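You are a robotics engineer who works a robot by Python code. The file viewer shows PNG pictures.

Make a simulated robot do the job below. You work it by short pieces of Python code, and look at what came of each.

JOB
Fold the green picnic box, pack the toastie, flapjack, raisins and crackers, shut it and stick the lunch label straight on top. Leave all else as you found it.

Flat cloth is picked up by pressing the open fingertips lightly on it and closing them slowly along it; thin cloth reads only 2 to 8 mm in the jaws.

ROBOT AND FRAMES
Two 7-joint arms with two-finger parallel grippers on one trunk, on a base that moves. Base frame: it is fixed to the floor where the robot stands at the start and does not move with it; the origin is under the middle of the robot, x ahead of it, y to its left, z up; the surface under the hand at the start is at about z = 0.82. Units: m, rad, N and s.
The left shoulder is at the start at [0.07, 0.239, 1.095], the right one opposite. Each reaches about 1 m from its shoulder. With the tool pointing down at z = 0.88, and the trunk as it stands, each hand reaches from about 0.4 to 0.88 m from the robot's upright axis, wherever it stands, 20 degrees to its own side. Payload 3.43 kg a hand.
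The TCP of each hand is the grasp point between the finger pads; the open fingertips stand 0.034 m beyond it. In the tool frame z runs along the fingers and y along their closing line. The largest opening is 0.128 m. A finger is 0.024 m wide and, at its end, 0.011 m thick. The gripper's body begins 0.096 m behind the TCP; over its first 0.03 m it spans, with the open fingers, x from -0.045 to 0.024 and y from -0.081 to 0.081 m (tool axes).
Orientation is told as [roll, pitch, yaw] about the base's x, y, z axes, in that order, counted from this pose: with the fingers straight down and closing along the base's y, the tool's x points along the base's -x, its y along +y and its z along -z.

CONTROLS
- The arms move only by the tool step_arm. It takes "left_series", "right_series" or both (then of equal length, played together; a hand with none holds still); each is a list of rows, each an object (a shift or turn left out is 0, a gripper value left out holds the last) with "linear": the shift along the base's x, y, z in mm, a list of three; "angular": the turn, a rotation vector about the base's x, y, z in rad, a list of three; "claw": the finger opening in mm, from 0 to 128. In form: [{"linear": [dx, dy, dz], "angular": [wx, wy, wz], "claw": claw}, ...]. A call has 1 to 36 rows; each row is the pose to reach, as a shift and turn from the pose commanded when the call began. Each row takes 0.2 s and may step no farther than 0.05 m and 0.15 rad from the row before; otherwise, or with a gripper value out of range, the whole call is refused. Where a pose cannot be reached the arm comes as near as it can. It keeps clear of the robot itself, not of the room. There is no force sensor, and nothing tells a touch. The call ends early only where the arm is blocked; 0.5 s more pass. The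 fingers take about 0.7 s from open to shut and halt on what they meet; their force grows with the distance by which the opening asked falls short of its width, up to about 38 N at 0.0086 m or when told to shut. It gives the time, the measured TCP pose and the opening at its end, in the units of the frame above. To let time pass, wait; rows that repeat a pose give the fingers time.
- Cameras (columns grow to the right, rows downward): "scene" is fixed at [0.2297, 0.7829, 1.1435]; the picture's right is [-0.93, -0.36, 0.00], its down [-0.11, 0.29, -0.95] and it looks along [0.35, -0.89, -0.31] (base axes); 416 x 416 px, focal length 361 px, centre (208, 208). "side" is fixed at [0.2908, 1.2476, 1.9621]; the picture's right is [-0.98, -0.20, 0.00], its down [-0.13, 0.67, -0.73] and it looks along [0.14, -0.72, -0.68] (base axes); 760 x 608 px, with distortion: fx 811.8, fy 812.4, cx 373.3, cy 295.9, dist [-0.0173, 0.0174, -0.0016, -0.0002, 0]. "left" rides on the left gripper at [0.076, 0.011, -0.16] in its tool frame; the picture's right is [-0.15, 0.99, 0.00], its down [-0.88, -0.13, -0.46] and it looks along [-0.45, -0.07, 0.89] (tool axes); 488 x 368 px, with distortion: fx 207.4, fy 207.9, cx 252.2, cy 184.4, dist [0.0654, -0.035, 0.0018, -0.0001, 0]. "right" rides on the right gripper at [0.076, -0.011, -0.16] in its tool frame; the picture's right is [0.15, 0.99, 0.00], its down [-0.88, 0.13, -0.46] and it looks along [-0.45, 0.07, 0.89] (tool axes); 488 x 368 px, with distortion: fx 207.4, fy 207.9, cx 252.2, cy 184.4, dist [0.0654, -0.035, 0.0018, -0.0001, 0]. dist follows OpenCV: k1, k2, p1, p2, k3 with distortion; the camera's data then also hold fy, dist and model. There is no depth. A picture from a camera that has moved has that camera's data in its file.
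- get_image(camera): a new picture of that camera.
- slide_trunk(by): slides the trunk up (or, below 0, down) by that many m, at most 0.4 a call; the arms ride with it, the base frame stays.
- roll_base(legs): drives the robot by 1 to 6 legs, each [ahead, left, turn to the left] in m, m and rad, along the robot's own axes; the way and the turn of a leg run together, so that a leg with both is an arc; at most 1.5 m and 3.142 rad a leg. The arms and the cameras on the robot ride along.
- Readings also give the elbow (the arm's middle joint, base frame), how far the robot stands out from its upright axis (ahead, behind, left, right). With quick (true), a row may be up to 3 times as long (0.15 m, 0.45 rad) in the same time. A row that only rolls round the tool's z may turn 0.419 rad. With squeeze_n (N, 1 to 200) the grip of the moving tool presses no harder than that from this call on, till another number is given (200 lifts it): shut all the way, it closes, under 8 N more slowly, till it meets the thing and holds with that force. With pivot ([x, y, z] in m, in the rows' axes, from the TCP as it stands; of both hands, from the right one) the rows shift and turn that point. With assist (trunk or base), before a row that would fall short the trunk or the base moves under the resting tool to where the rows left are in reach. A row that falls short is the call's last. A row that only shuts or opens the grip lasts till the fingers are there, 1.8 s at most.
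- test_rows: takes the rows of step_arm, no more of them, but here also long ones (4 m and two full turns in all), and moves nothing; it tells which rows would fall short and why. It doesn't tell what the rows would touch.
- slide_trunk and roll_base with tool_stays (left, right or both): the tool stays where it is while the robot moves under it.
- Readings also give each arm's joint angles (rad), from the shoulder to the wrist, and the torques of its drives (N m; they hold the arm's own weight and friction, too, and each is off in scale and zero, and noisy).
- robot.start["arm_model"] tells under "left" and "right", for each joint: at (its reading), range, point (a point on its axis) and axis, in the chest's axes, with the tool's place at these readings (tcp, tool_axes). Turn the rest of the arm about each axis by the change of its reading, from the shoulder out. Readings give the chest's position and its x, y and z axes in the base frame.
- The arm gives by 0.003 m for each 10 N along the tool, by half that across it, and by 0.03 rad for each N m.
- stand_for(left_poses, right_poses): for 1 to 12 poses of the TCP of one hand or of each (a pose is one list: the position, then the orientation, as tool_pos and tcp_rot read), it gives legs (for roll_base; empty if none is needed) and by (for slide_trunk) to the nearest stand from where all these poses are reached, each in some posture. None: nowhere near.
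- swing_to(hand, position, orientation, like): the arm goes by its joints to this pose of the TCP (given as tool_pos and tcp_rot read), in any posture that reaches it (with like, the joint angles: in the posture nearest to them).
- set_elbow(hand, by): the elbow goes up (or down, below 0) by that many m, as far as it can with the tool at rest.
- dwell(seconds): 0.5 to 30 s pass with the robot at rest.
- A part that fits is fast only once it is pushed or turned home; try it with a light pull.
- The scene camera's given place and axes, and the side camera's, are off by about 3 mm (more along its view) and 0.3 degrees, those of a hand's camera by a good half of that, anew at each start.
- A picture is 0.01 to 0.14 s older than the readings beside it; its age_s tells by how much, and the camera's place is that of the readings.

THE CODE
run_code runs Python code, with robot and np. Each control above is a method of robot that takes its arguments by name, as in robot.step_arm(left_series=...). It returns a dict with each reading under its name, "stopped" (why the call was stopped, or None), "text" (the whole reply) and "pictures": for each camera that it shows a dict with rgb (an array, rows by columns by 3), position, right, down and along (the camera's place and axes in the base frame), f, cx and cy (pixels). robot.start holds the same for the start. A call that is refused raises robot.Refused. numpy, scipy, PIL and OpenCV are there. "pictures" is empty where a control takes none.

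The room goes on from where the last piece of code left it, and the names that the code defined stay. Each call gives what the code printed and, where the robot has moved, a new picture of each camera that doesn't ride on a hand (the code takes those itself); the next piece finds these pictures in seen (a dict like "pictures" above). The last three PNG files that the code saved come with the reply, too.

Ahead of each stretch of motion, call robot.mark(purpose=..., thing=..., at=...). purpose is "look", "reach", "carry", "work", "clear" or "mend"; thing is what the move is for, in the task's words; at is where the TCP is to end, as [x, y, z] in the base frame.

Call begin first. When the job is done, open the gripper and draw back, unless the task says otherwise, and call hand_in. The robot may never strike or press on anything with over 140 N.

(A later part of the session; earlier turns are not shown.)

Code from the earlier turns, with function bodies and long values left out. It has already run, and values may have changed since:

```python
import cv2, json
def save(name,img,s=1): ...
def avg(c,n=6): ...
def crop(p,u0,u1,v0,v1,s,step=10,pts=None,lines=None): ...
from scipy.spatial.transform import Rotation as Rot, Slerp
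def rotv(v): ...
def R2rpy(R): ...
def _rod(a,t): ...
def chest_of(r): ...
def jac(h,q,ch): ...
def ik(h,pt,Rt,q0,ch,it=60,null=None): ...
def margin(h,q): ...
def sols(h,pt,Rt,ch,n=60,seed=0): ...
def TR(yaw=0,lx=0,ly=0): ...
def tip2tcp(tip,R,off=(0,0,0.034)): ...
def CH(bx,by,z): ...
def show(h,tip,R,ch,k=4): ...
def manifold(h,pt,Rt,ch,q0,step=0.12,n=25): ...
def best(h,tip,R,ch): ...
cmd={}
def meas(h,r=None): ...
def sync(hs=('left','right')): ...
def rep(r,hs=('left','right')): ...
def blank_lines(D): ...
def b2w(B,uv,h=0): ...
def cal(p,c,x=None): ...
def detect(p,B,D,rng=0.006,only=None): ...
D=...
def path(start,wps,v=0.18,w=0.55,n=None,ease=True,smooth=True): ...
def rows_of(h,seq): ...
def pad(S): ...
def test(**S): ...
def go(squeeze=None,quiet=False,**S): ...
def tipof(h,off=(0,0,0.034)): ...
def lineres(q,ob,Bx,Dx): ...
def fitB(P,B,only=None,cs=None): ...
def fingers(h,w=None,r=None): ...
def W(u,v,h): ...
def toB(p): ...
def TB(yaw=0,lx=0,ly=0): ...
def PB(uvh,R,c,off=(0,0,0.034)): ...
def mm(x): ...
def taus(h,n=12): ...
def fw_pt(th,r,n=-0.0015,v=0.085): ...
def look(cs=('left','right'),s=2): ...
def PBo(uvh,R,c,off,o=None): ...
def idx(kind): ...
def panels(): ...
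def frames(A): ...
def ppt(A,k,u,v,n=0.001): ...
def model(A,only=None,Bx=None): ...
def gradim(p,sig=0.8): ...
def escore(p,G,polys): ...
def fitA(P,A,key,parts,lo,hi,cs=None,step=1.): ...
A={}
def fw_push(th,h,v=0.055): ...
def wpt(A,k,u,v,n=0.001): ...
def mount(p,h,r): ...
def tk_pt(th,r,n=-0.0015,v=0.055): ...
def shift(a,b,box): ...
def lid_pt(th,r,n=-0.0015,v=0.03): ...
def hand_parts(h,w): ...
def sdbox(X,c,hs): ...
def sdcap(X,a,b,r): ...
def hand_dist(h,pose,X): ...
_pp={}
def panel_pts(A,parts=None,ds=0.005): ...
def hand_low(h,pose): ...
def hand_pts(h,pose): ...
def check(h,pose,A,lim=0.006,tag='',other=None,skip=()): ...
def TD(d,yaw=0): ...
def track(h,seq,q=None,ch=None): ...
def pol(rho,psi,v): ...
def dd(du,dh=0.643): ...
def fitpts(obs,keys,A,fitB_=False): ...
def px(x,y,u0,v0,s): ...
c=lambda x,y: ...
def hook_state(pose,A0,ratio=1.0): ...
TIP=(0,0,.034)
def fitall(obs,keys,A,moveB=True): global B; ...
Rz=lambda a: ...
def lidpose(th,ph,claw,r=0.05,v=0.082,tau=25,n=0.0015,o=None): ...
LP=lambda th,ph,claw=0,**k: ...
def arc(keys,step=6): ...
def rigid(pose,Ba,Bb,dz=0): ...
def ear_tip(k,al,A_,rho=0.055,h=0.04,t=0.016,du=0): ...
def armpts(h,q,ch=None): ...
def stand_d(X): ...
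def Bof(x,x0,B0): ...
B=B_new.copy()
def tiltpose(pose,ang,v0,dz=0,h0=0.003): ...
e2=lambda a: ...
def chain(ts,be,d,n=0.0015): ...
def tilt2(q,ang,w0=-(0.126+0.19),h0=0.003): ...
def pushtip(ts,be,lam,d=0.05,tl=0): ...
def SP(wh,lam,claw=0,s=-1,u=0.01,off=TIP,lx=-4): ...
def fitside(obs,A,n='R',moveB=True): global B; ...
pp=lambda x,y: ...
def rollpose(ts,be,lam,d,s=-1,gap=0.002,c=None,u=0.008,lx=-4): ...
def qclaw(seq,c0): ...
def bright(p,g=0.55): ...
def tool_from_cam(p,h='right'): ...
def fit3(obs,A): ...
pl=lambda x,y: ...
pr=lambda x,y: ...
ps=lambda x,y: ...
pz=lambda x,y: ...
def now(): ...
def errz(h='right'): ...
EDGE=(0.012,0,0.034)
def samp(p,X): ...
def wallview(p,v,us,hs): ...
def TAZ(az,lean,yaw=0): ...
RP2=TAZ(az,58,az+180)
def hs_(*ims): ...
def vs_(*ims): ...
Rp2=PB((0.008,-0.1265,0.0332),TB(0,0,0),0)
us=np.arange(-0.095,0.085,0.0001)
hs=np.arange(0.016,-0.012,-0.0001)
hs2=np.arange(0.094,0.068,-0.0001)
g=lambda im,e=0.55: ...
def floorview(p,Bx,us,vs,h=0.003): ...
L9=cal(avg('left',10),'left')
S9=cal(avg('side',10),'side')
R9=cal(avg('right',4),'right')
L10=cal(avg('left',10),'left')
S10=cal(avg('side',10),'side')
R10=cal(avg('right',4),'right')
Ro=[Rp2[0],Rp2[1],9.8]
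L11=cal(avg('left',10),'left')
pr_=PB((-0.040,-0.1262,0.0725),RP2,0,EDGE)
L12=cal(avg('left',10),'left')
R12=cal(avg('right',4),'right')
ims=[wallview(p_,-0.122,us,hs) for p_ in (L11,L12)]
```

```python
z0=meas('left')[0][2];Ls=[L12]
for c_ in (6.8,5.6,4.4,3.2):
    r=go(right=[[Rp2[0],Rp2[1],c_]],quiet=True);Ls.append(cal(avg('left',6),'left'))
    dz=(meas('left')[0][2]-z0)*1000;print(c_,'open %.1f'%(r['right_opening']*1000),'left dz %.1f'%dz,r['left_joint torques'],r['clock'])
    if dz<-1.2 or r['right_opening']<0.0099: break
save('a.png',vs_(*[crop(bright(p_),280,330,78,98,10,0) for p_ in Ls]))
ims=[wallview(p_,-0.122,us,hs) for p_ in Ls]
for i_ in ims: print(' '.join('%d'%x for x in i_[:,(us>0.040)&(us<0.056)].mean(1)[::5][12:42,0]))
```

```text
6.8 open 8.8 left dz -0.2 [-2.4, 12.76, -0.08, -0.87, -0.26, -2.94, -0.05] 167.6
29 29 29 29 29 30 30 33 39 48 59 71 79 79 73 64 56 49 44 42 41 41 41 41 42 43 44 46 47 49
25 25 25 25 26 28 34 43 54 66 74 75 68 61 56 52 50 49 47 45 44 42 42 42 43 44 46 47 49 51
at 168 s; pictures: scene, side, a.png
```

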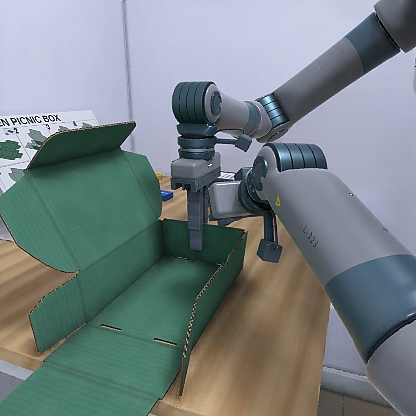

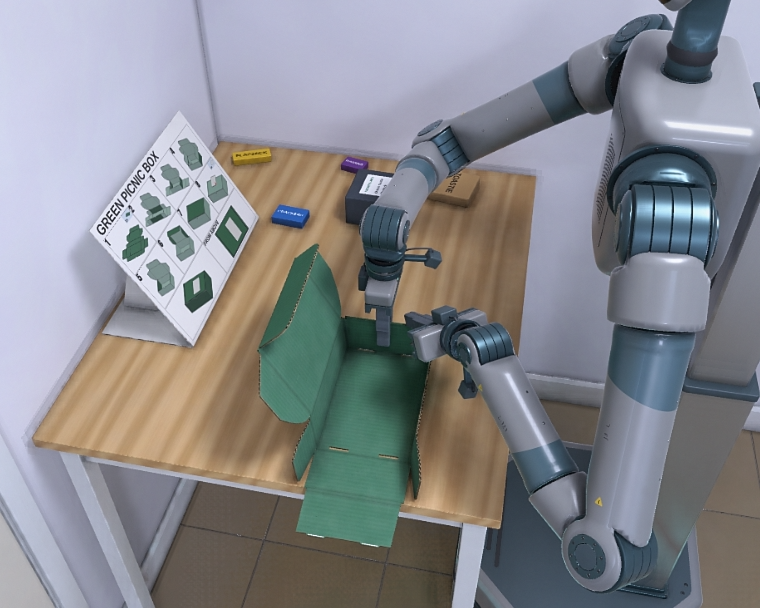

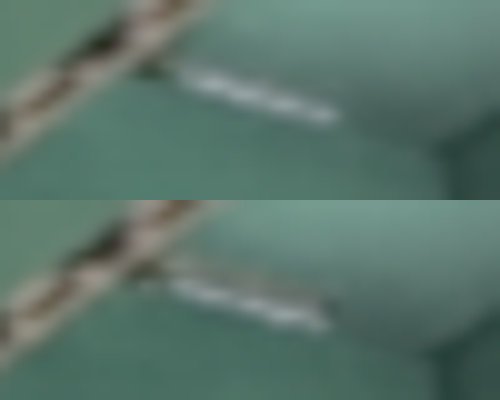

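```python
P=look()
def slotfit(p,v0=0.1192):
    o=[]
    for uc in (0.043,-0.043):
        U=np.arange(uc-0.026,uc+0.026,0.0002);V=np.arange(v0-0.014,v0+0.010,0.0002);im=floorview(p,B,U,V);w=im[...,0]-0.55*im[...,1];w=w-np.median(w);w=np.clip(w-0.35*w.max(),0,None)
        o.append(((w.sum(1)@U)/w.sum(),(w.sum(0)@V)/w.sum()))
    return np.array(o)
for c_ in ('side','scene'): print(c_,slotfit(P[c_]).round(4).tolist())
print(toB(tipof('right')).round(4),R2rpy(meas('right')[1]))
B=np.array([B[0]-0.0005,B[1]-0.0032,0.011,B[3]])
A.update(outR=90,rolR=65,innR=115)
fitA(P,A,'front',['front','efL'],76,92,('side','scene'),0.5);fitA(P,A,'back',['back','lid','flL','flR','ebL'],76,92,('side','scene'),0.5);fitA(P,A,'lid',['lid','flL','flR'],-40,0,('side','scene'));fitA(P,A,'back',['back','lid','flL','flR','ebL'],76,92,('side','scene'),0.5)
fitA(P,A,'tuck',['tuck'],50,100,('side','scene'));fitA(P,A,'efL',['efL'],-40,10,('side','scene'));fitA(P,A,'ebL',['ebL'],-40,10,('side','scene'));fitA(P,A,'flL',['flL'],-20,20,('side','scene'))
save('a.png',hs_(crop(P['scene'],0,270,110,416,3,0,lines=model(A)),crop(P['side'],240,460,230,560,2.78,0,lines=model(A))))
```

```text
side [[0.0451, 0.1183], [-0.0436, 0.1178]]
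scene [[0.0426, 0.1183], [-0.0426, 0.1179]]
[ 0.009 -0.126  0.032] [-0.003  0.004  0.007]
front 87.5 {'side': 87.5, 'scene': 87.0}
back 83.0 {'side': 83.5, 'scene': 85.5}
lid -22.0 {'side': -23.0, 'scene': -19.0}
back 82.5 {'side': 82.5, 'scene': 82.5}
tuck 74.0 {'side': 50.0, 'scene': 74.0}
efL -15.0 {'side': -16.0, 'scene': -15.0}
ebL -9.0 {'side': -9.0, 'scene': -13.0}
flL 7.0 {'side': 7.0, 'scene': 7.0}
at 168 s; pictures: a.png
```

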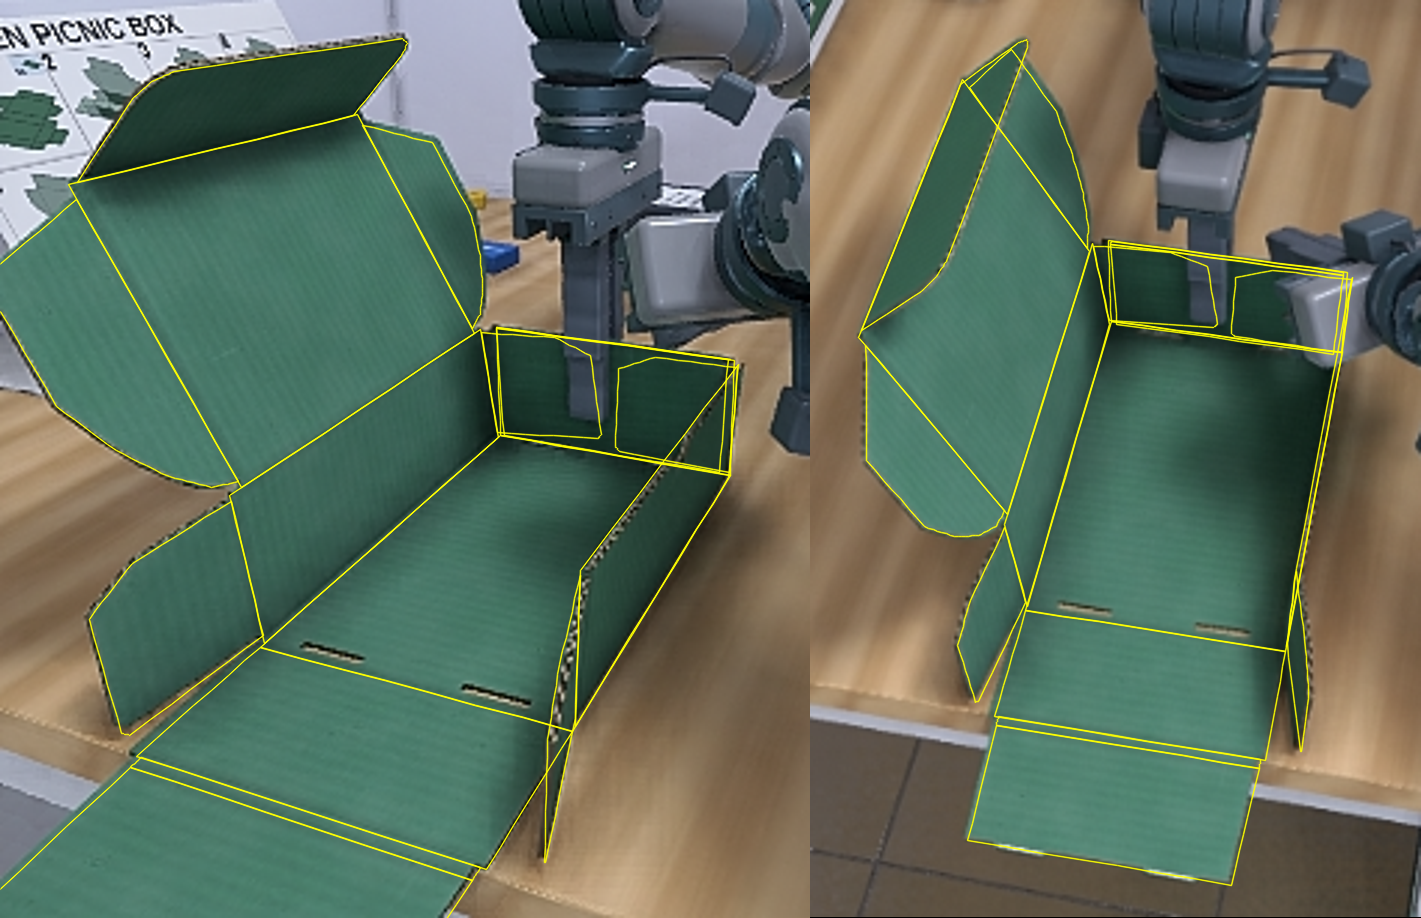

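```python
B[1]+=0.0017;A.update(front=86.5,back=82.5)
REL=TB(-90,-8,42)
l0=cmd['left']
up1=PB((-0.042,-0.124,0.092),RP2,0,EDGE)
Rm_=rotv(0.5*Rot.from_matrix(REL@RP2.T).as_rotvec())@RP2
wp=[up1,PB((-0.06,-0.06,0.125),RP2,0),PB((-0.105,0.08,0.125),Rm_,0),PB((-0.138,0.18,0.085),REL,0),PB(ear_tip('efL',-26,A,rho=0.06),REL,0)]
Lgo=path(l0,wp,v=0.18,w=0.5)
Lsw1=path(Lgo[-1],[PB(ear_tip('efL',a_,A,t=0.015),REL,0) for a_ in np.linspace(0,162,11)],v=0.1,w=0.4)
wp=[PB(ear_tip('efL',a_,A,t=0.015),REL,0) for a_ in (135,110)]+[PB(x,REL,0) for x in [(-0.022,0.155,0.046),(0.03,0.215,0.044),(0.085,0.234,0.04),(0.122,0.218,0.037)]]+[PB(ear_tip('ebL',-21,A,rho=0.06),REL,0)]
Lmid=path(Lsw1[-1],wp,v=0.15,w=0.4)
Lsw2=path(Lmid[-1],[PB(ear_tip('ebL',a_,A,t=0.015),REL,0) for a_ in np.linspace(0,162,11)],v=0.1,w=0.4)
RV=TB(-90,0,0);Rv2=TB(-90,-3,20)
hovE=PB((0.002,0.134,0.088),RV,63)
wp=[PB(ear_tip('ebL',a_,A,t=0.015),REL,0) for a_ in (137,112)]+[PB((0.028,0.158,0.052),REL,0),PB((0.015,0.168,0.10),Rv2,30),PB((0.002,0.140,0.10),RV,63),hovE]
Lup=qclaw(path(Lsw2[-1],wp,v=0.13,w=0.55),0)
Rh_=[cmd['right'][0],cmd['right'][1],9]
for x in Lgo: check('left',x,A,lim=0.012,tag='go '+str(toB(x[0]+x[1]@TIP).round(3)),other=Rh_,skip=('efR','outR','rolR','innR'))
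for x in Lsw1[::3]+Lsw1[-1:]: check('left',x,A,lim=0.012,tag='s1',skip=('efL',),other=Rh_)
for x in Lmid[3:]: check('left',x,{**A,'efL':78},lim=0.012,tag='mid '+str(toB(x[0]+x[1]@TIP).round(3)))
for x in Lsw2[::2]+Lsw2[-1:]: check('left',x,{**A,'efL':78},lim=0.015,tag='s2',skip=('ebL',),other=Rh_)
for x in Lup: check('left',x,{**A,'efL':78,'ebL':78},lim=0.012,tag='up %s %.0f'%(toB(x[0]+x[1]@TIP).round(3),x[2]),other=Rh_)
full=Lgo+Lsw1+Lmid+Lsw2+Lup
for (q,e,el) in track('left',full)[::6]: print(q.round(2),round(e,4),el.round(3),margin('left',q).min().round(2))
print(len(Lgo),len(Lsw1),len(Lmid),len(Lsw2),len(Lup));test(left=full)
```

```text
go [-0.038 -0.129  0.101] tip+/OTHER 21
go [-0.046 -0.109  0.116] clear
go [-0.057 -0.07   0.124] clear
go [-0.068 -0.037  0.126] clear
go [-0.079 -0.003  0.126] clear
go [-0.089  0.031  0.126] clear
go [-0.1    0.063  0.125] clear
go [-0.11   0.095  0.124] clear
go [-0.122  0.132  0.116] clear
go [-0.132  0.165  0.103] clear
go [-0.138  0.18   0.086] clear
go [-0.132  0.176  0.058] clear
go [-0.125  0.169  0.038] fing+/efL 5.2
s1 clear
s1 clear
s1 clear
s1 clear
s1 fing-/front 9.7
mid [-0.019  0.165  0.046] clear
mid [-0.002  0.189  0.045] clear
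mid [0.021 0.209 0.044] clear
mid [0.044 0.223 0.043] clear
mid [0.072 0.233 0.041] clear
mid [0.102 0.231 0.039] clear
mid [0.122 0.216 0.037] clear
mid [0.124 0.19  0.036] tip-/ebL 8.5; fing-/ebL 9.8
mid [0.124 0.173 0.036] tip-/ebL 8.1; fing-/ebL -0.2
s2 clear
s2 clear
s2 clear
s2 clear
s2 clear
s2 rail/flL 7.1
s2 rail/flL 7.1
up [0.045 0.084 0.046] 0 fing+/ebL 0.8; fing-/ebL 2.1
up [0.033 0.106 0.048] 0 tip+/ebL -1.8; fing+/ebL -6.8; tip-/ebL -0.4; fing-/ebL -6.2
up [0.029 0.134 0.049] 0 tip+/ebL -4.2; tip-/ebL -3.8
up [0.028 0.158 0.052] 0 tip-/ebL 10.4
up [0.025 0.16  0.06 ] 8 tip-/ebL 11.7
up [0.022 0.163 0.079] 16 clear
up [0.018 0.166 0.096] 24 clear
up [0.014 0.168 0.1  ] 33 clear
up [0.009 0.162 0.1  ] 43 clear
up [0.004 0.15  0.1  ] 53 clear
up [0.002 0.14  0.1  ] 63 clear
up [0.002 0.134 0.088] 63 tip-/efL 11.5; tip+/ebL 8.3
[-0.04  0.62 -0.69  2.42  0.39 -0.92  0.09] 0.0 [0.102 0.623 0.973] 0.1
[-0.08  1.45 -0.72  2.43  1.02 -0.29 -0.3 ] 0.0 [0.108 0.814 1.259] 0.09
[ 0.01  1.49 -0.86  2.09  1.98 -0.5  -1.59] 0.0 [0.112 0.817 1.275] 0.42
[ 0.24  1.29 -0.81  1.95  1.83 -0.76 -1.38] 0.0 [0.144 0.797 1.204] 0.56
[ 0.29  1.21 -0.87  2.07  1.59 -0.75 -1.1 ] 0.0 [0.16  0.783 1.173] 0.45
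[ 0.38  1.2  -0.76  1.61  1.97 -1.01 -1.59] 0.0 [0.177 0.783 1.18 ] 0.89
[ 0.55  1.01 -0.81  1.48  1.85 -1.1  -1.49] 0.0002 [0.238 0.743 1.138] 0.91
[ 0.4   1.15 -0.83  1.83  1.77 -0.9  -1.31] 0.0 [0.187 0.773 1.164] 0.68
[ 0.43  1.12 -0.85  1.86  1.71 -0.89 -1.22] 0.0 [0.196 0.766 1.153] 0.65
[ 0.65  1.19 -0.91  2.08  1.4  -1.27 -0.8 ] 0.0 [0.215 0.78  1.202] 0.43
13 11 12 11 12
TEST 59 rows: left hand would fall short: row 2 (row 2: joint 4 at its end (1 is at the shoulder); short by 0.04 m and 0.035 rad; another posture of the arm reaches the last pose; with assist the robot looks for a place from which the rows are in reach)
at 168 s; pictures: scene, side
```

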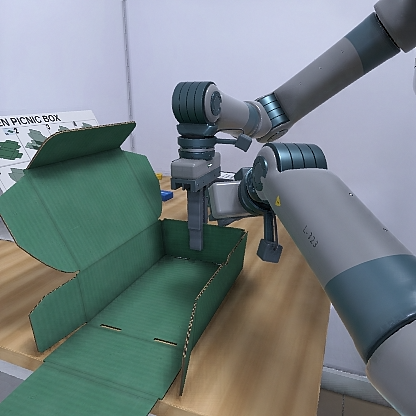

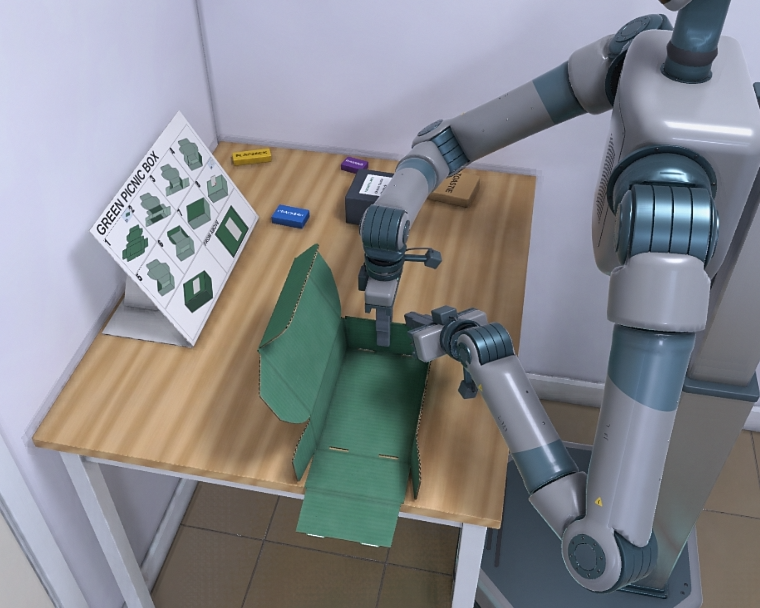

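```python
RL=lambda lx,ly=42:TB(-90,lx,ly)
up1=PB((-0.040,-0.122,0.090),RP2,0,EDGE)
wp=[up1,PB((-0.02,-0.07,0.095),TAZ(112,58,292),0),PB((-0.02,0.05,0.08),RL(-6,54),0),PB((-0.04,0.17,0.07),RL(-4,46),0),PB((-0.085,0.228,0.055),RL(-4),0),PB((-0.126,0.215,0.042),RL(-4),0),PB(ear_tip('efL',-27,A,rho=0.06),RL(-4),0)]
Lgo=path(l0,wp,v=0.18,w=0.5)
Lsw1=path(Lgo[-1],[PB(ear_tip('efL',a_,A,t=0.015),RL(-4+4*a_/162),0) for a_ in np.linspace(0,162,11)],v=0.1,w=0.4)
wp=[PB(ear_tip('efL',a_,A,t=0.015),RL(0),0) for a_ in (135,110)]+[PB(x,RL(0),0) for x in [(-0.022,0.155,0.046),(0.03,0.215,0.044),(0.085,0.234,0.04),(0.124,0.218,0.037)]]+[PB(ear_tip('ebL',-23,A,rho=0.06),RL(0),0)]
Lmid=path(Lsw1[-1],wp,v=0.15,w=0.4)
for x in Lgo: check('left',x,A,lim=0.012,tag='go '+str(toB(x[0]+x[1]@TIP).round(3)),other=Rh_,skip=('efR','outR','rolR','innR'))
for x in Lsw1[-1:]: check('left',x,A,lim=0.015,tag='s1',skip=('efL',),other=Rh_)
for x in Lmid[-4:]: check('left',x,{**A,'efL':78},lim=0.015,tag='mid '+str(toB(x[0]+x[1]@TIP).round(3)))
print([margin('left',q).min().round(2) for q,e,el in track('left',Lgo)])
ok=test(left=Lgo)&test(left=Lgo+Lsw1+Lmid)
if ok:
    robot.mark(purpose='reach',thing='front left ear of the green picnic box',at=Lgo[-1][0].tolist())
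    r=go(left=Lgo,quiet=True)
    if not r['stopped']:
        robot.mark(purpose='work',thing='front left ear of the green picnic box',at=Lsw1[-1][0].tolist())
        go(left=Lsw1+Lmid)
    P=look();fitA(P,A,'efL',['efL'],50,110,('side','scene'))
    save('b.png',hs_(crop(P['scene'],0,270,110,416,3,0,lines=model(A)),crop(P['side'],240,460,230,560,2.78,0,lines=model(A))))
```

```text
go [-0.036 -0.127  0.1  ] tip+/OTHER 20
go [-0.033 -0.114  0.099] tip+/OTHER 17
go [-0.024 -0.091  0.097] tip+/OTHER 15; tip-/OTHER 20
go [-0.02  -0.065  0.094] clear
go [-0.019 -0.035  0.091] clear
go [-0.018 -0.002  0.086] clear
go [-0.019  0.033  0.082] clear
go [-0.021  0.068  0.078] clear
go [-0.025  0.105  0.076] clear
go [-0.032  0.142  0.073] clear
go [-0.042  0.175  0.069] clear
go [-0.061  0.211  0.063] clear
go [-0.088  0.228  0.054] clear
go [-0.124  0.218  0.043] clear
go [-0.126  0.191  0.039] tip+/efL 11.2
go [-0.126  0.168  0.038] tip+/efL 11.7; fing+/efL 3.8
s1 fing-/front 14.4
mid [0.105 0.23  0.039] clear
mid [0.124 0.216 0.037] clear
mid [0.125 0.189 0.036] tip-/ebL 13.1; fing-/ebL 12.3
mid [0.125 0.171 0.036] tip-/ebL 13.2; fing-/ebL 5.1
[np.float64(0.1), np.float64(0.14), np.float64(0.21), np.float64(0.28), np.float64(0.34), np.float64(0.42), np.float64(0.5), np.float64(0.55), np.float64(0.58), np.float64(0.6), np.float64(0.62), np.float64(0.64), np.float64(0.61), np.float64(0.54), np.float64(0.49), np.float64(0.45)]
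TEST 16 rows: every row is in reach
TEST 39 rows: every row is in reach
left [0.5956, 0.5076, 0.882] open 0.0 err mm [-2.1  0.9  1.2] rot [-0.001  0.002 -0.002] 
    q [ 0.65  0.97 -0.87  1.39  1.87 -1.23 -1.47] elbow [0.268 0.728 1.137] tau [20.17 15.9   8.09  0.99  0.58 -0.52 -0.12]
right [0.4841, 0.1878, 0.8852] open 8.7 err mm [ 0.2  1.4 -2. ] rot [-0.004  0.005 -0.003] 
    q [ 0.91  0.2  -1.36  1.83  0.95 -1.77  1.49] elbow [ 0.427 -0.141  1.077] tau [28.09 -1.53  7.96  5.84  0.03  0.09  0.4 ]
  t 176.4 base [0.019, 0.1555, 0.004] chest [0.0245, 0.1546, 1.3317]
efL 77.0 {'side': 77.0, 'scene': 73.0}
at 176 s; pictures: scene, side, a.png, b.png
```

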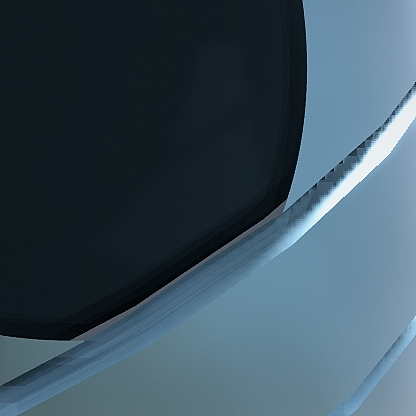

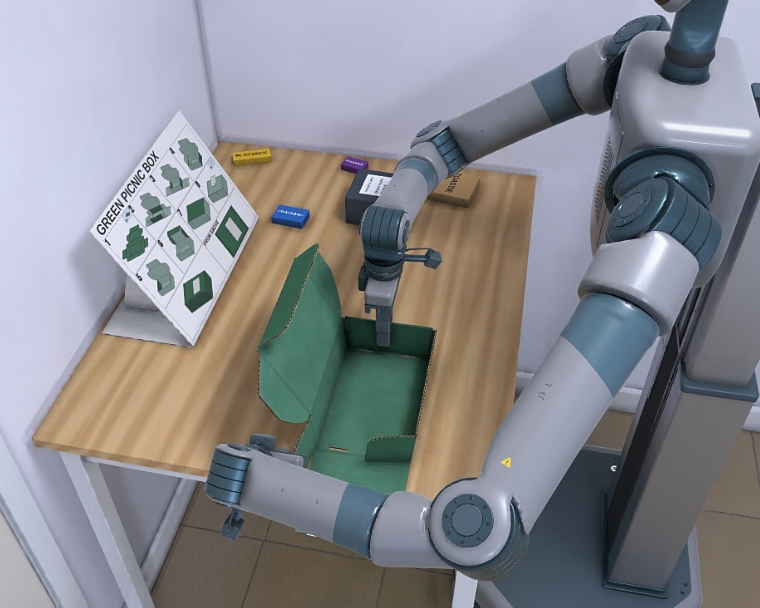

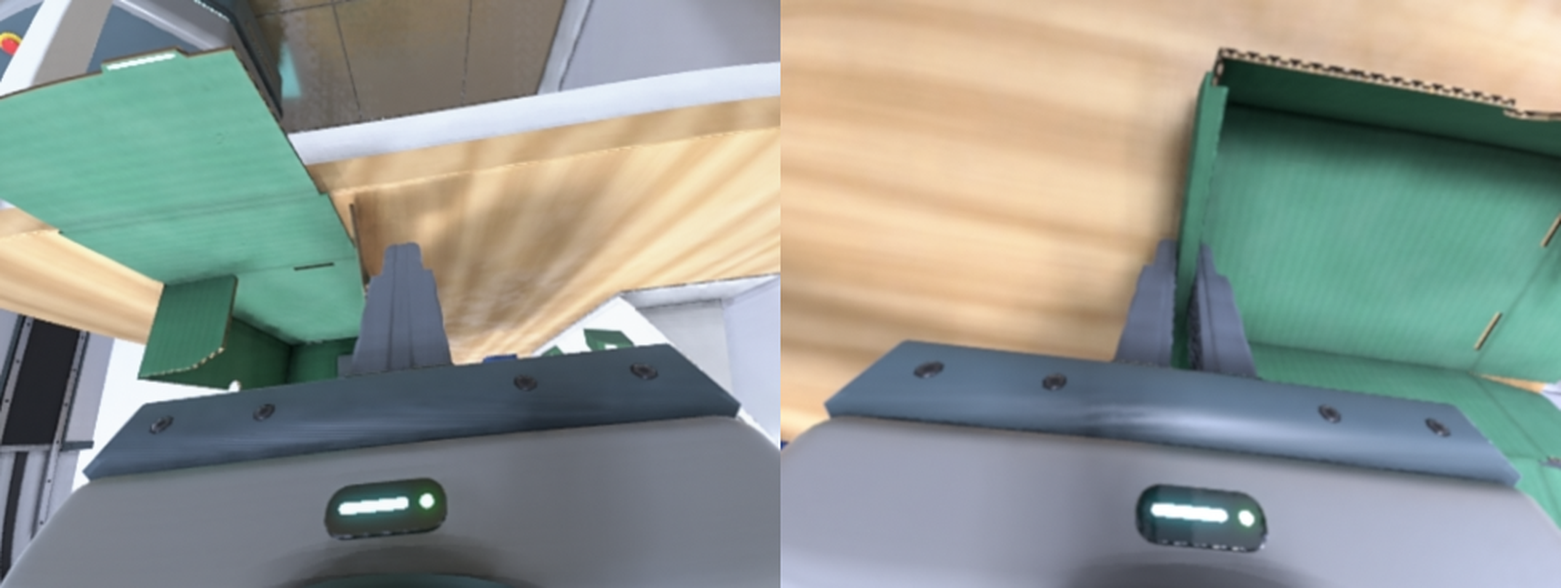

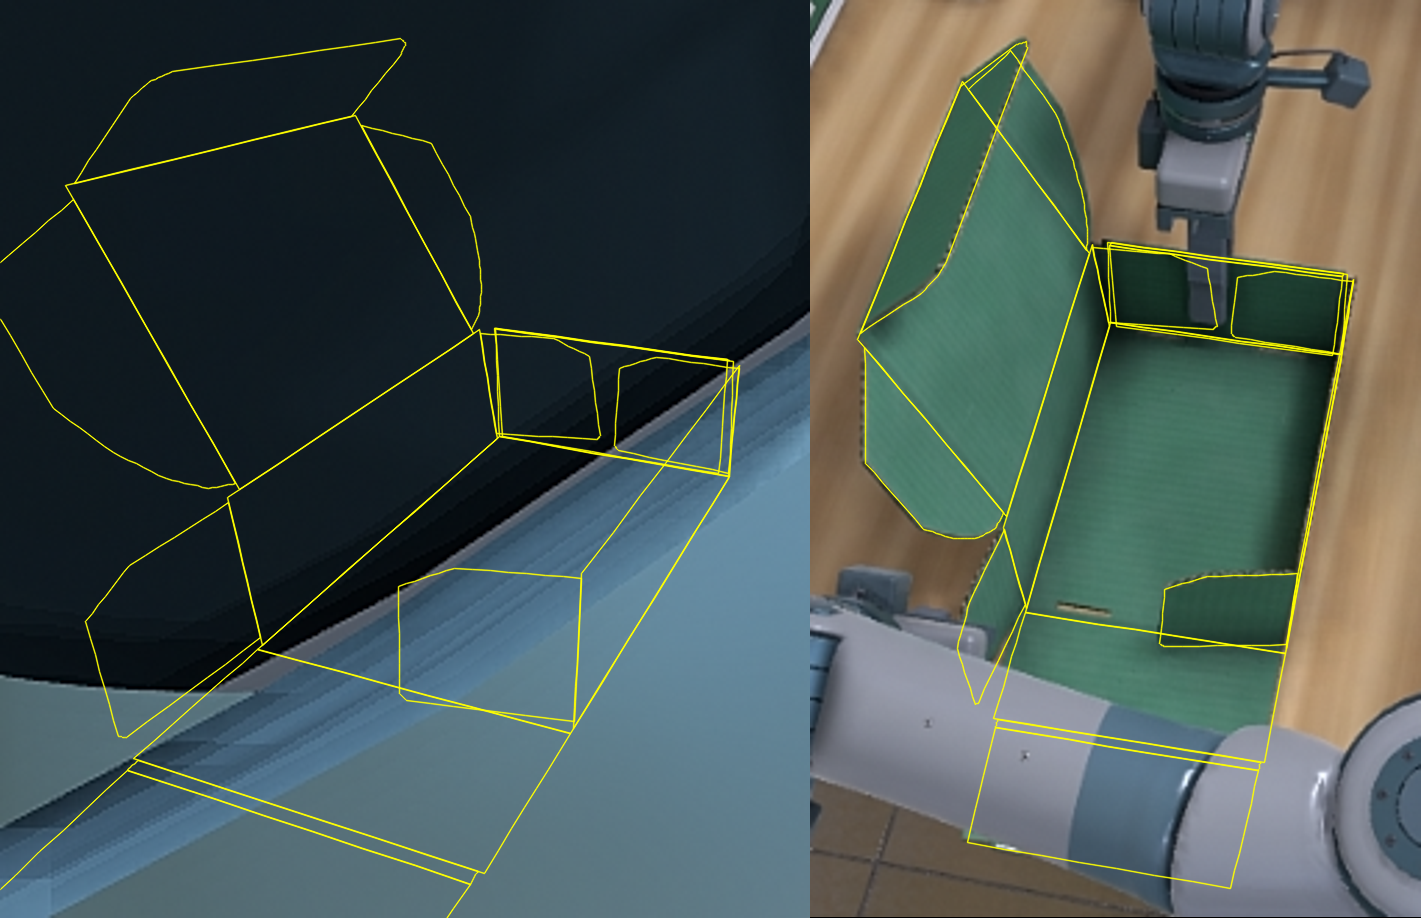

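```python
Lc=cal(avg('left',10),'left');print(toB(Lc['position']).round(3))
U=np.arange(0.09,-0.03,-0.0002);V=np.arange(0.11,0.305,0.0002)
im=g(floorview(Lc,B,U,V,0.003),0.8).copy()
for v_ in np.arange(0.12,0.305,0.01): x=int((v_-V[0])/0.0002);cv2.line(im,(x,0),(x,12),(255,0,0),1);cv2.putText(im,'%d'%round(v_*1000),(x-12,24),0,0.4,(255,0,0),1)
save('a.png',im,1.8)
save('b.png',crop(bright(Lc,0.8),30,170,10,80,12,10))
im=floorview(Lc,B,np.arange(0.0,0.02,0.0002),V,0.003).mean((0,2));d=im-np.convolve(im,np.ones(41)/41,'same')
from scipy.signal import find_peaks
print([(round(V[i]*1000,1),round(d[i],1)) for i in find_peaks(-d,height=1.2)[0]])
```

```text
[0.135 0.36  0.133]
[(np.float64(121.8), np.float64(-2.5)), (np.float64(176.8), np.float64(-1.6)), (np.float64(184.0), np.float64(-1.5)), (np.float64(191.4), np.float64(-1.3)), (np.float64(199.8), np.float64(-4.4)), (np.float64(206.8), np.float64(-3.9)), (np.float64(218.4), np.float64(-1.9)), (np.float64(225.8), np.float64(-2.1)), (np.float64(234.4), np.float64(-1.8)), (np.float64(241.4), np.float64(-2.1)), (np.float64(249.2), np.float64(-2.1)), (np.float64(257.0), np.float64(-1.9)), (np.float64(265.4), np.float64(-1.6)), (np.float64(272.8), np.float64(-1.8)), (np.float64(279.8), np.float64(-2.0)), (np.float64(284.8), np.float64(-49.0))]
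at 176 s; pictures: a.png, b.png
```

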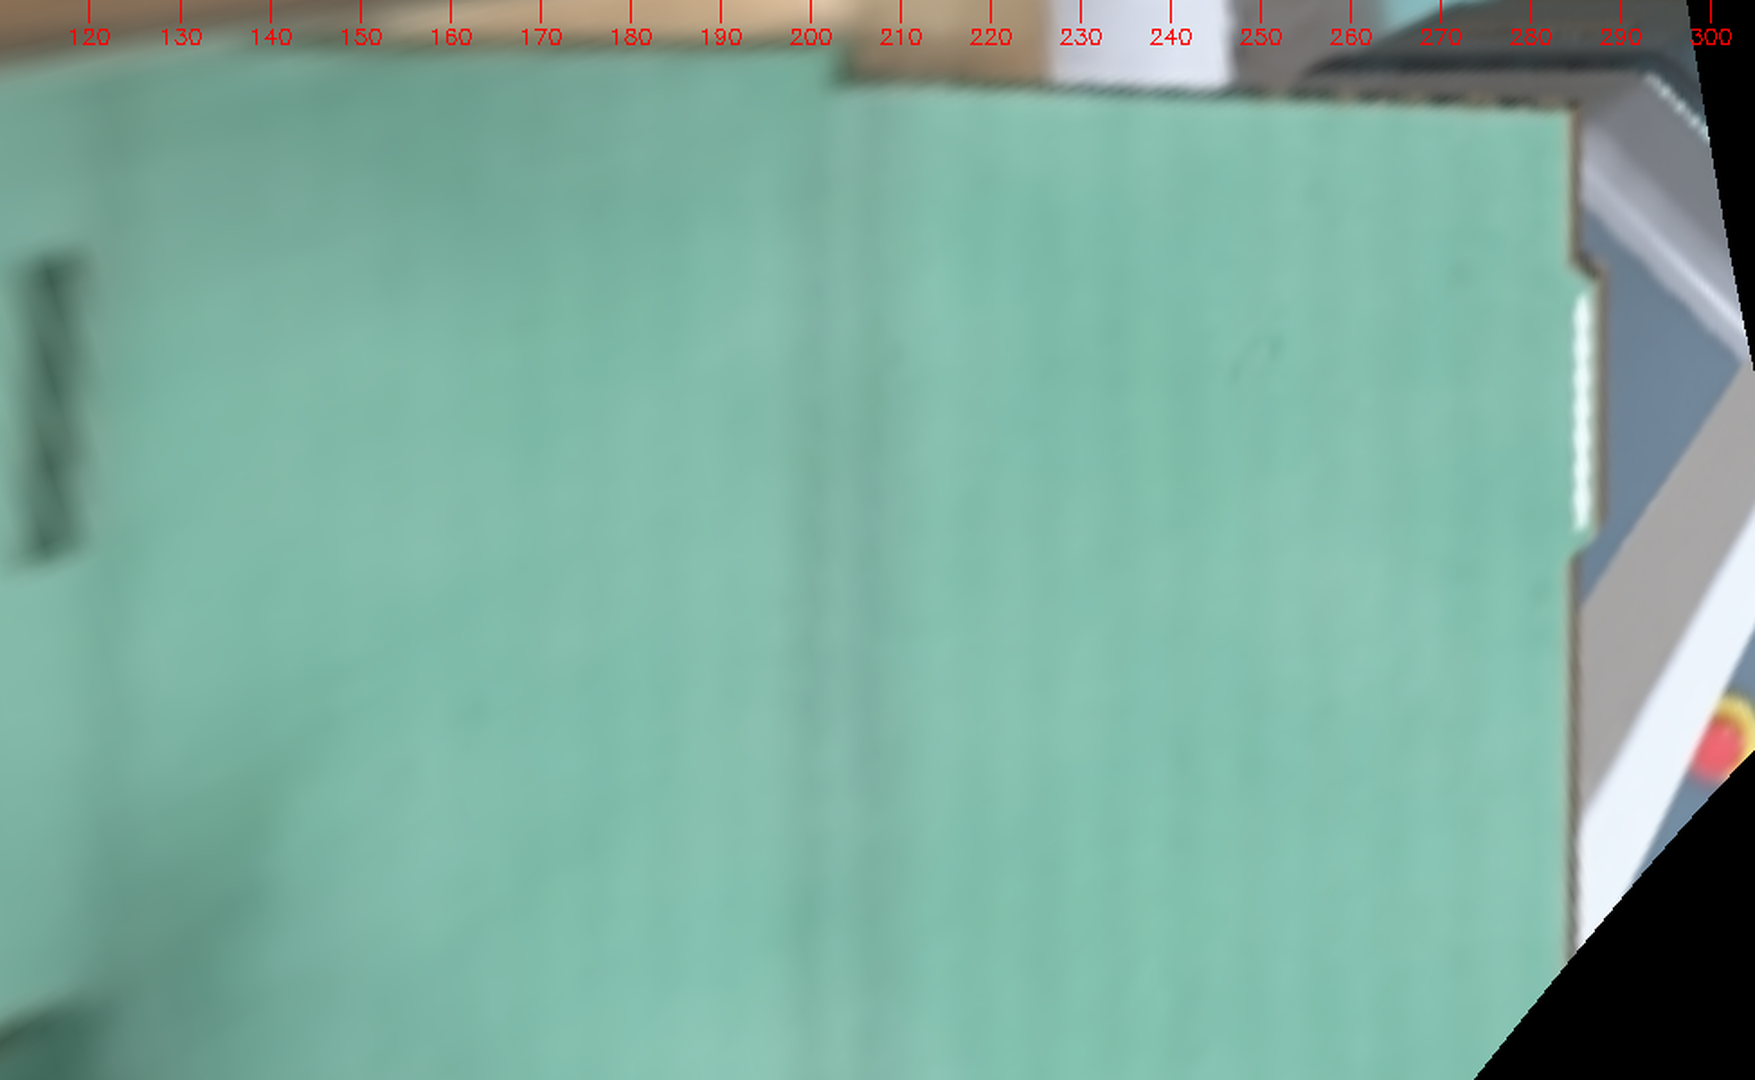

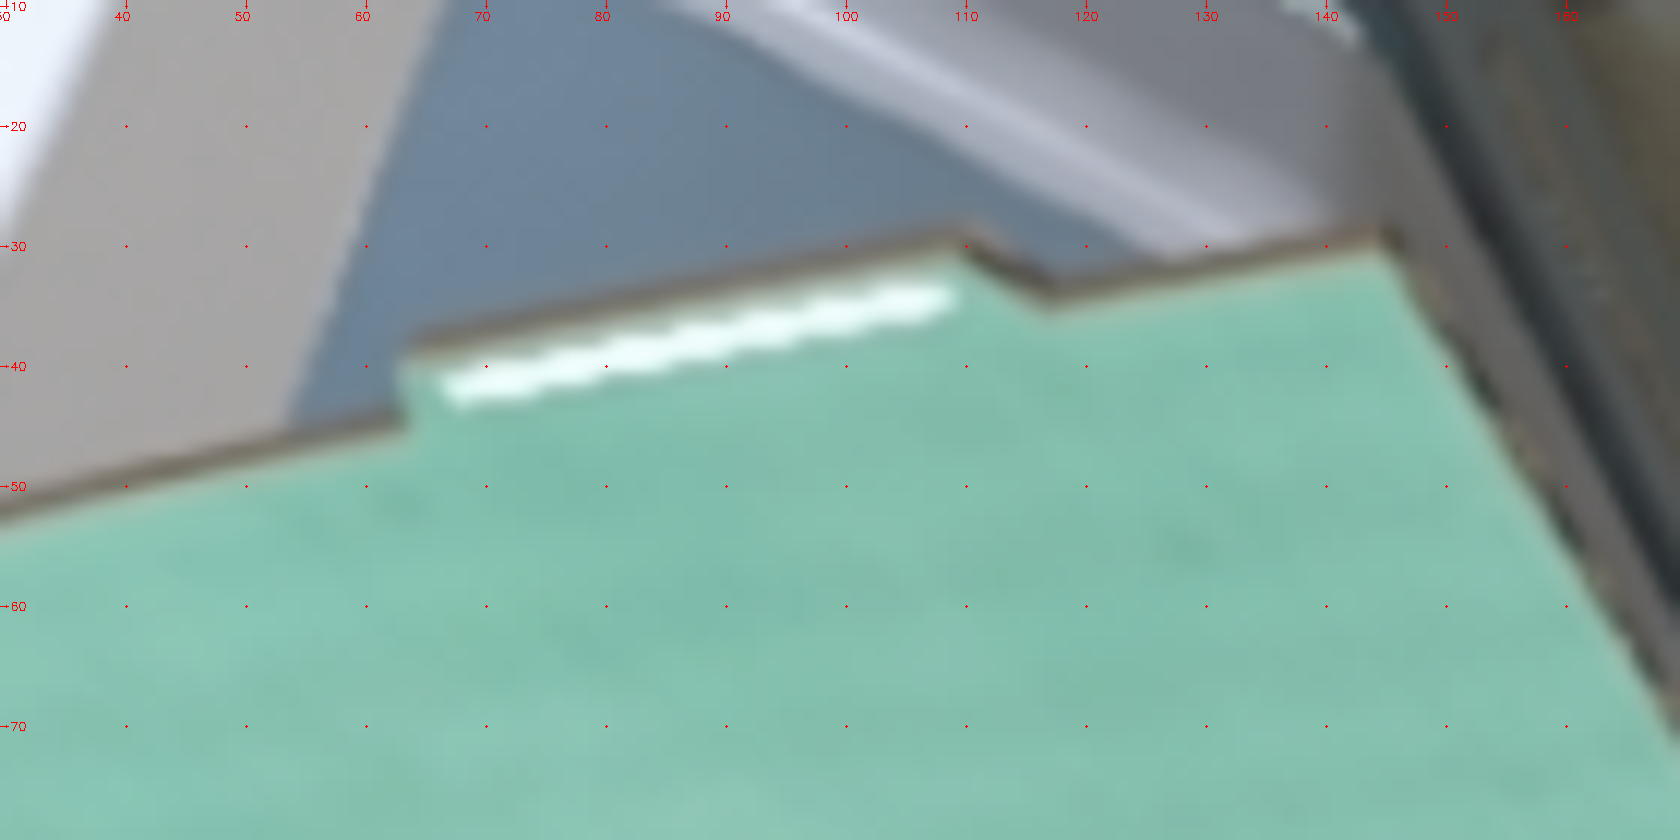

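```python
D['r1']=0.204;D['r2']=0.211;_pp.clear();L1_,LR_,L2_=D['r1']-D['b'],D['r2']-D['r1'],D['it']-D['r2']
Lsw2=path(cmd['left'],[PB(ear_tip('ebL',a_,A,t=0.015),RL(-12*max(0,a_-40)/122),0) for a_ in np.linspace(0,162,11)],v=0.1,w=0.4)
hovE=PB((0.002,0.134,0.089),RV,63)
wp=[PB(ear_tip('ebL',a_,A,t=0.015),RL(-11),0) for a_ in (137,112)]+[PB((0.028,0.158,0.052),RL(-9),0),PB((0.015,0.168,0.10),RL(-4,20),30),PB((0.002,0.140,0.10),RV,63),hovE]
Lup=qclaw(path(Lsw2[-1],wp,v=0.13,w=0.55),0)
for x in Lsw2[::2]+Lsw2[-1:]: check('left',x,A,lim=0.015,tag='s2',skip=('ebL',),other=Rh_)
if test(left=Lsw2+Lup):
    robot.mark(purpose='work',thing='back left ear of the green picnic box',at=Lsw2[-1][0].tolist())
    r=go(left=Lsw2,quiet=True)
    robot.mark(purpose='reach',thing='left ears of the green picnic box',at=hovE[0].tolist())
    if not r['stopped']: go(left=Lup)
    P=look();A['ebL']=77;fitA(P,A,'ebL',['ebL'],50,110,('side','left'));fitA(P,A,'efL',['efL'],50,110,('side','left'))
    save('a.png',hs_(crop(P['left'],90,420,20,260,3,0,lines=model(A)+fingers('left')),crop(P['right'],150,488,0,240,2.4,0,lines=model(A))))
```

```text
s2 clear
s2 clear
s2 clear
s2 clear
s2 clear
s2 rail/flL 14.4
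s2 rail/flL 14.4
TEST 23 rows: every row is in reach
left [0.4728, 0.4455, 0.9446] open 62.9 err mm [-2.1  0.2  1.6] rot [-0.003 -0.     0.002] 
    q [ 0.78  0.97 -1.04  2.2   1.14 -1.69 -0.46] elbow [0.29  0.727 1.156] tau [18.83 10.19  6.36  2.06 -0.14 -0.81 -0.11]
right [0.4842, 0.1877, 0.8852] open 8.7 err mm [ 0.3  1.3 -2. ] rot [-0.005  0.004 -0.004] 
    q [ 0.9   0.2  -1.36  1.83  0.95 -1.77  1.48] elbow [ 0.428 -0.143  1.076] tau [28.59 -1.28  8.99  5.39  0.1   0.22  0.31]
  t 182.7 base [0.019, 0.1555, 0.004] chest [0.0241, 0.1555, 1.3333]
ebL 77.0 {'side': 77.0, 'left': 80.0}
efL 79.0 {'side': 82.0, 'left': 79.0}
at 183 s; pictures: scene, side, a.png
```

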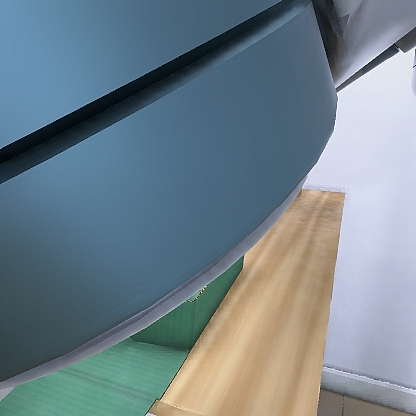

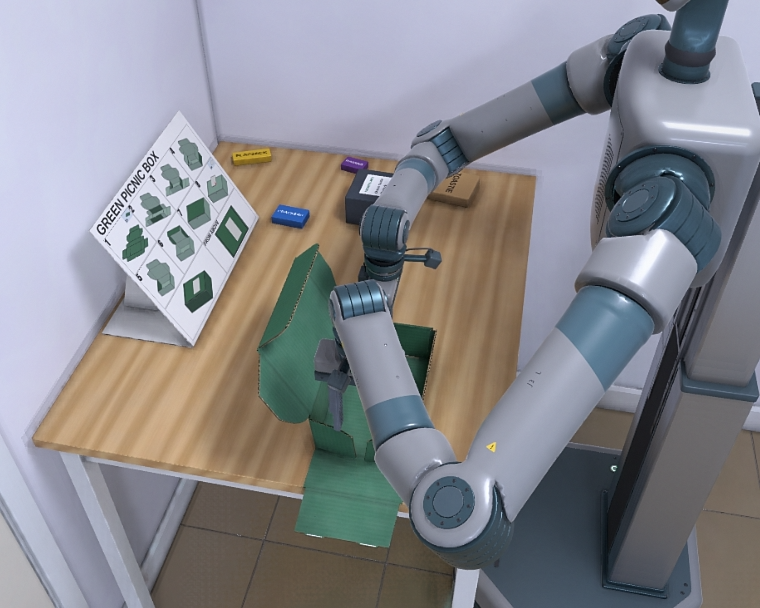

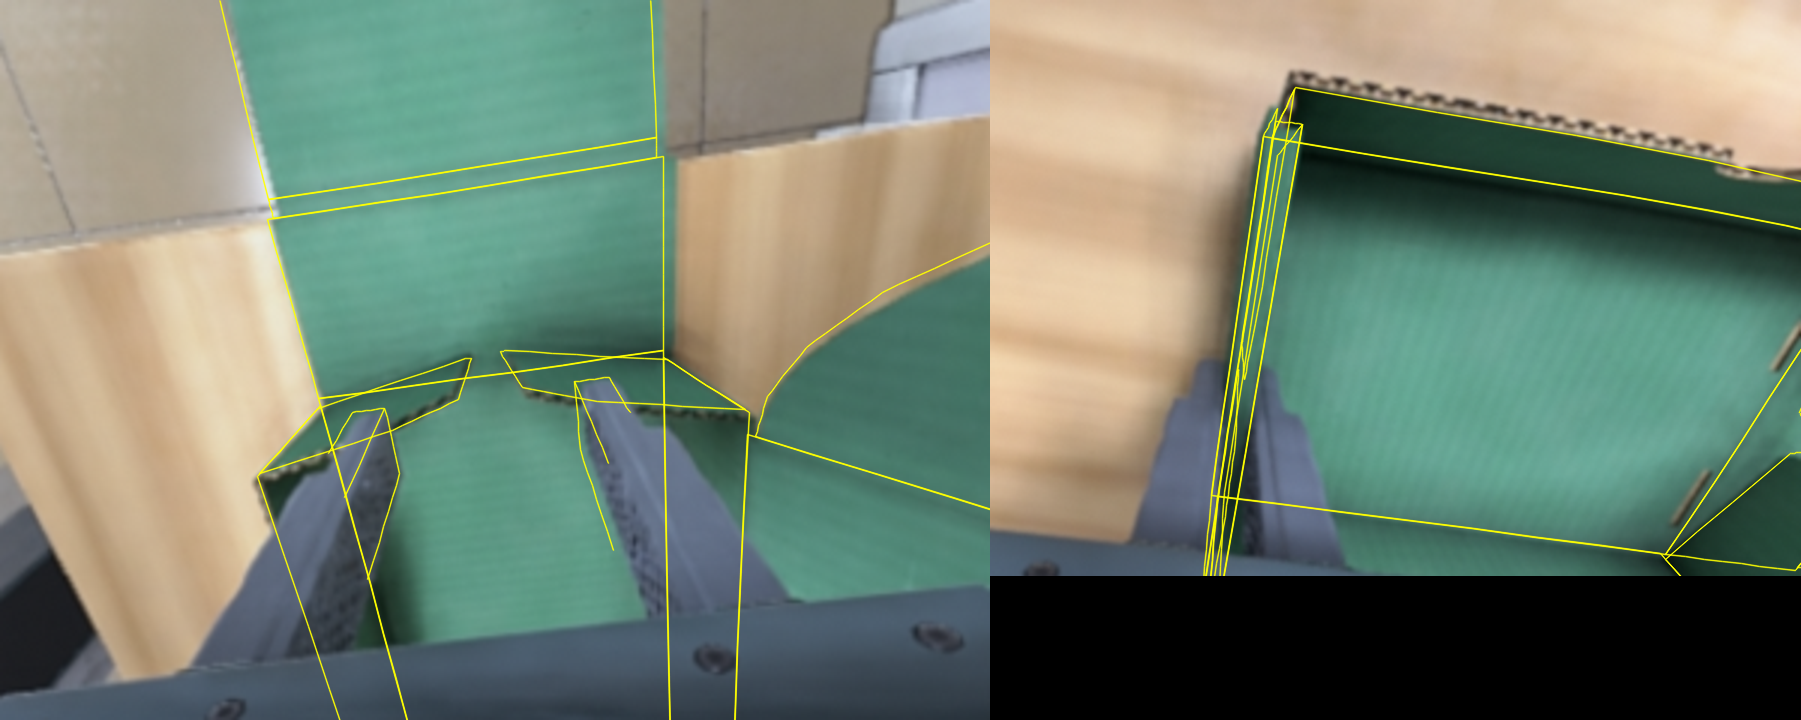

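```python
dn=PB((0.0045,0.1335,0.0712),RV,63);cl=PB((0.0025,0.1325,0.0705),RV,45)
Rl=[cmd['right'][0].copy(),cmd['right'][1],11.]
robot.mark(purpose='work',thing='front and back walls of the green picnic box',at=cl[0].tolist())
Lf=path(cmd['left'],[dn],n=3)+[[dn[0],RV,58],[(dn[0]+cl[0])/2,RV,52],cl]
go(left=Lf,right=[cmd['right']]*2+[Rl]*4)
P=look();A.update(front=89,back=89)
fitA(P,A,'front',['front'],76,94,('side','left','right'),0.5);fitA(P,A,'back',['back','lid','flL','flR'],76,94,('side',),0.5)
save('a.png',hs_(crop(P['left'],90,420,20,260,3,0,lines=model(A)+fingers('left')),crop(bright(P['right']),220,340,0,200,3.6,10)))
```

```text
left [0.4745, 0.4451, 0.9286] open 44.5 err mm [-0.9  1.3  4.1] rot [ 0.001 -0.005  0.001] 
    q [ 0.75  0.96 -1.05  2.18  1.1  -1.66 -0.48] elbow [0.288 0.727 1.149] tau [16.    9.45  3.92  0.8   0.14 -0.51 -0.07]
right [0.4827, 0.186, 0.8852] open 11.6 err mm [-1.2 -0.4 -2. ] rot [-0.001  0.001 -0.002] 
    q [ 0.9   0.21 -1.36  1.83  0.94 -1.77  1.48] elbow [ 0.428 -0.143  1.078] tau [28.3  -2.13  8.56  5.76 -0.15  0.47  0.27]
  t 184.4 base [0.019, 0.1554, 0.004] chest [0.0231, 0.1532, 1.3343]
front 88.0 {'side': 87.5, 'left': 91.5, 'right': 88.0}
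back 87.5 {'side': 87.5}
at 185 s; pictures: scene, side, a.png
```

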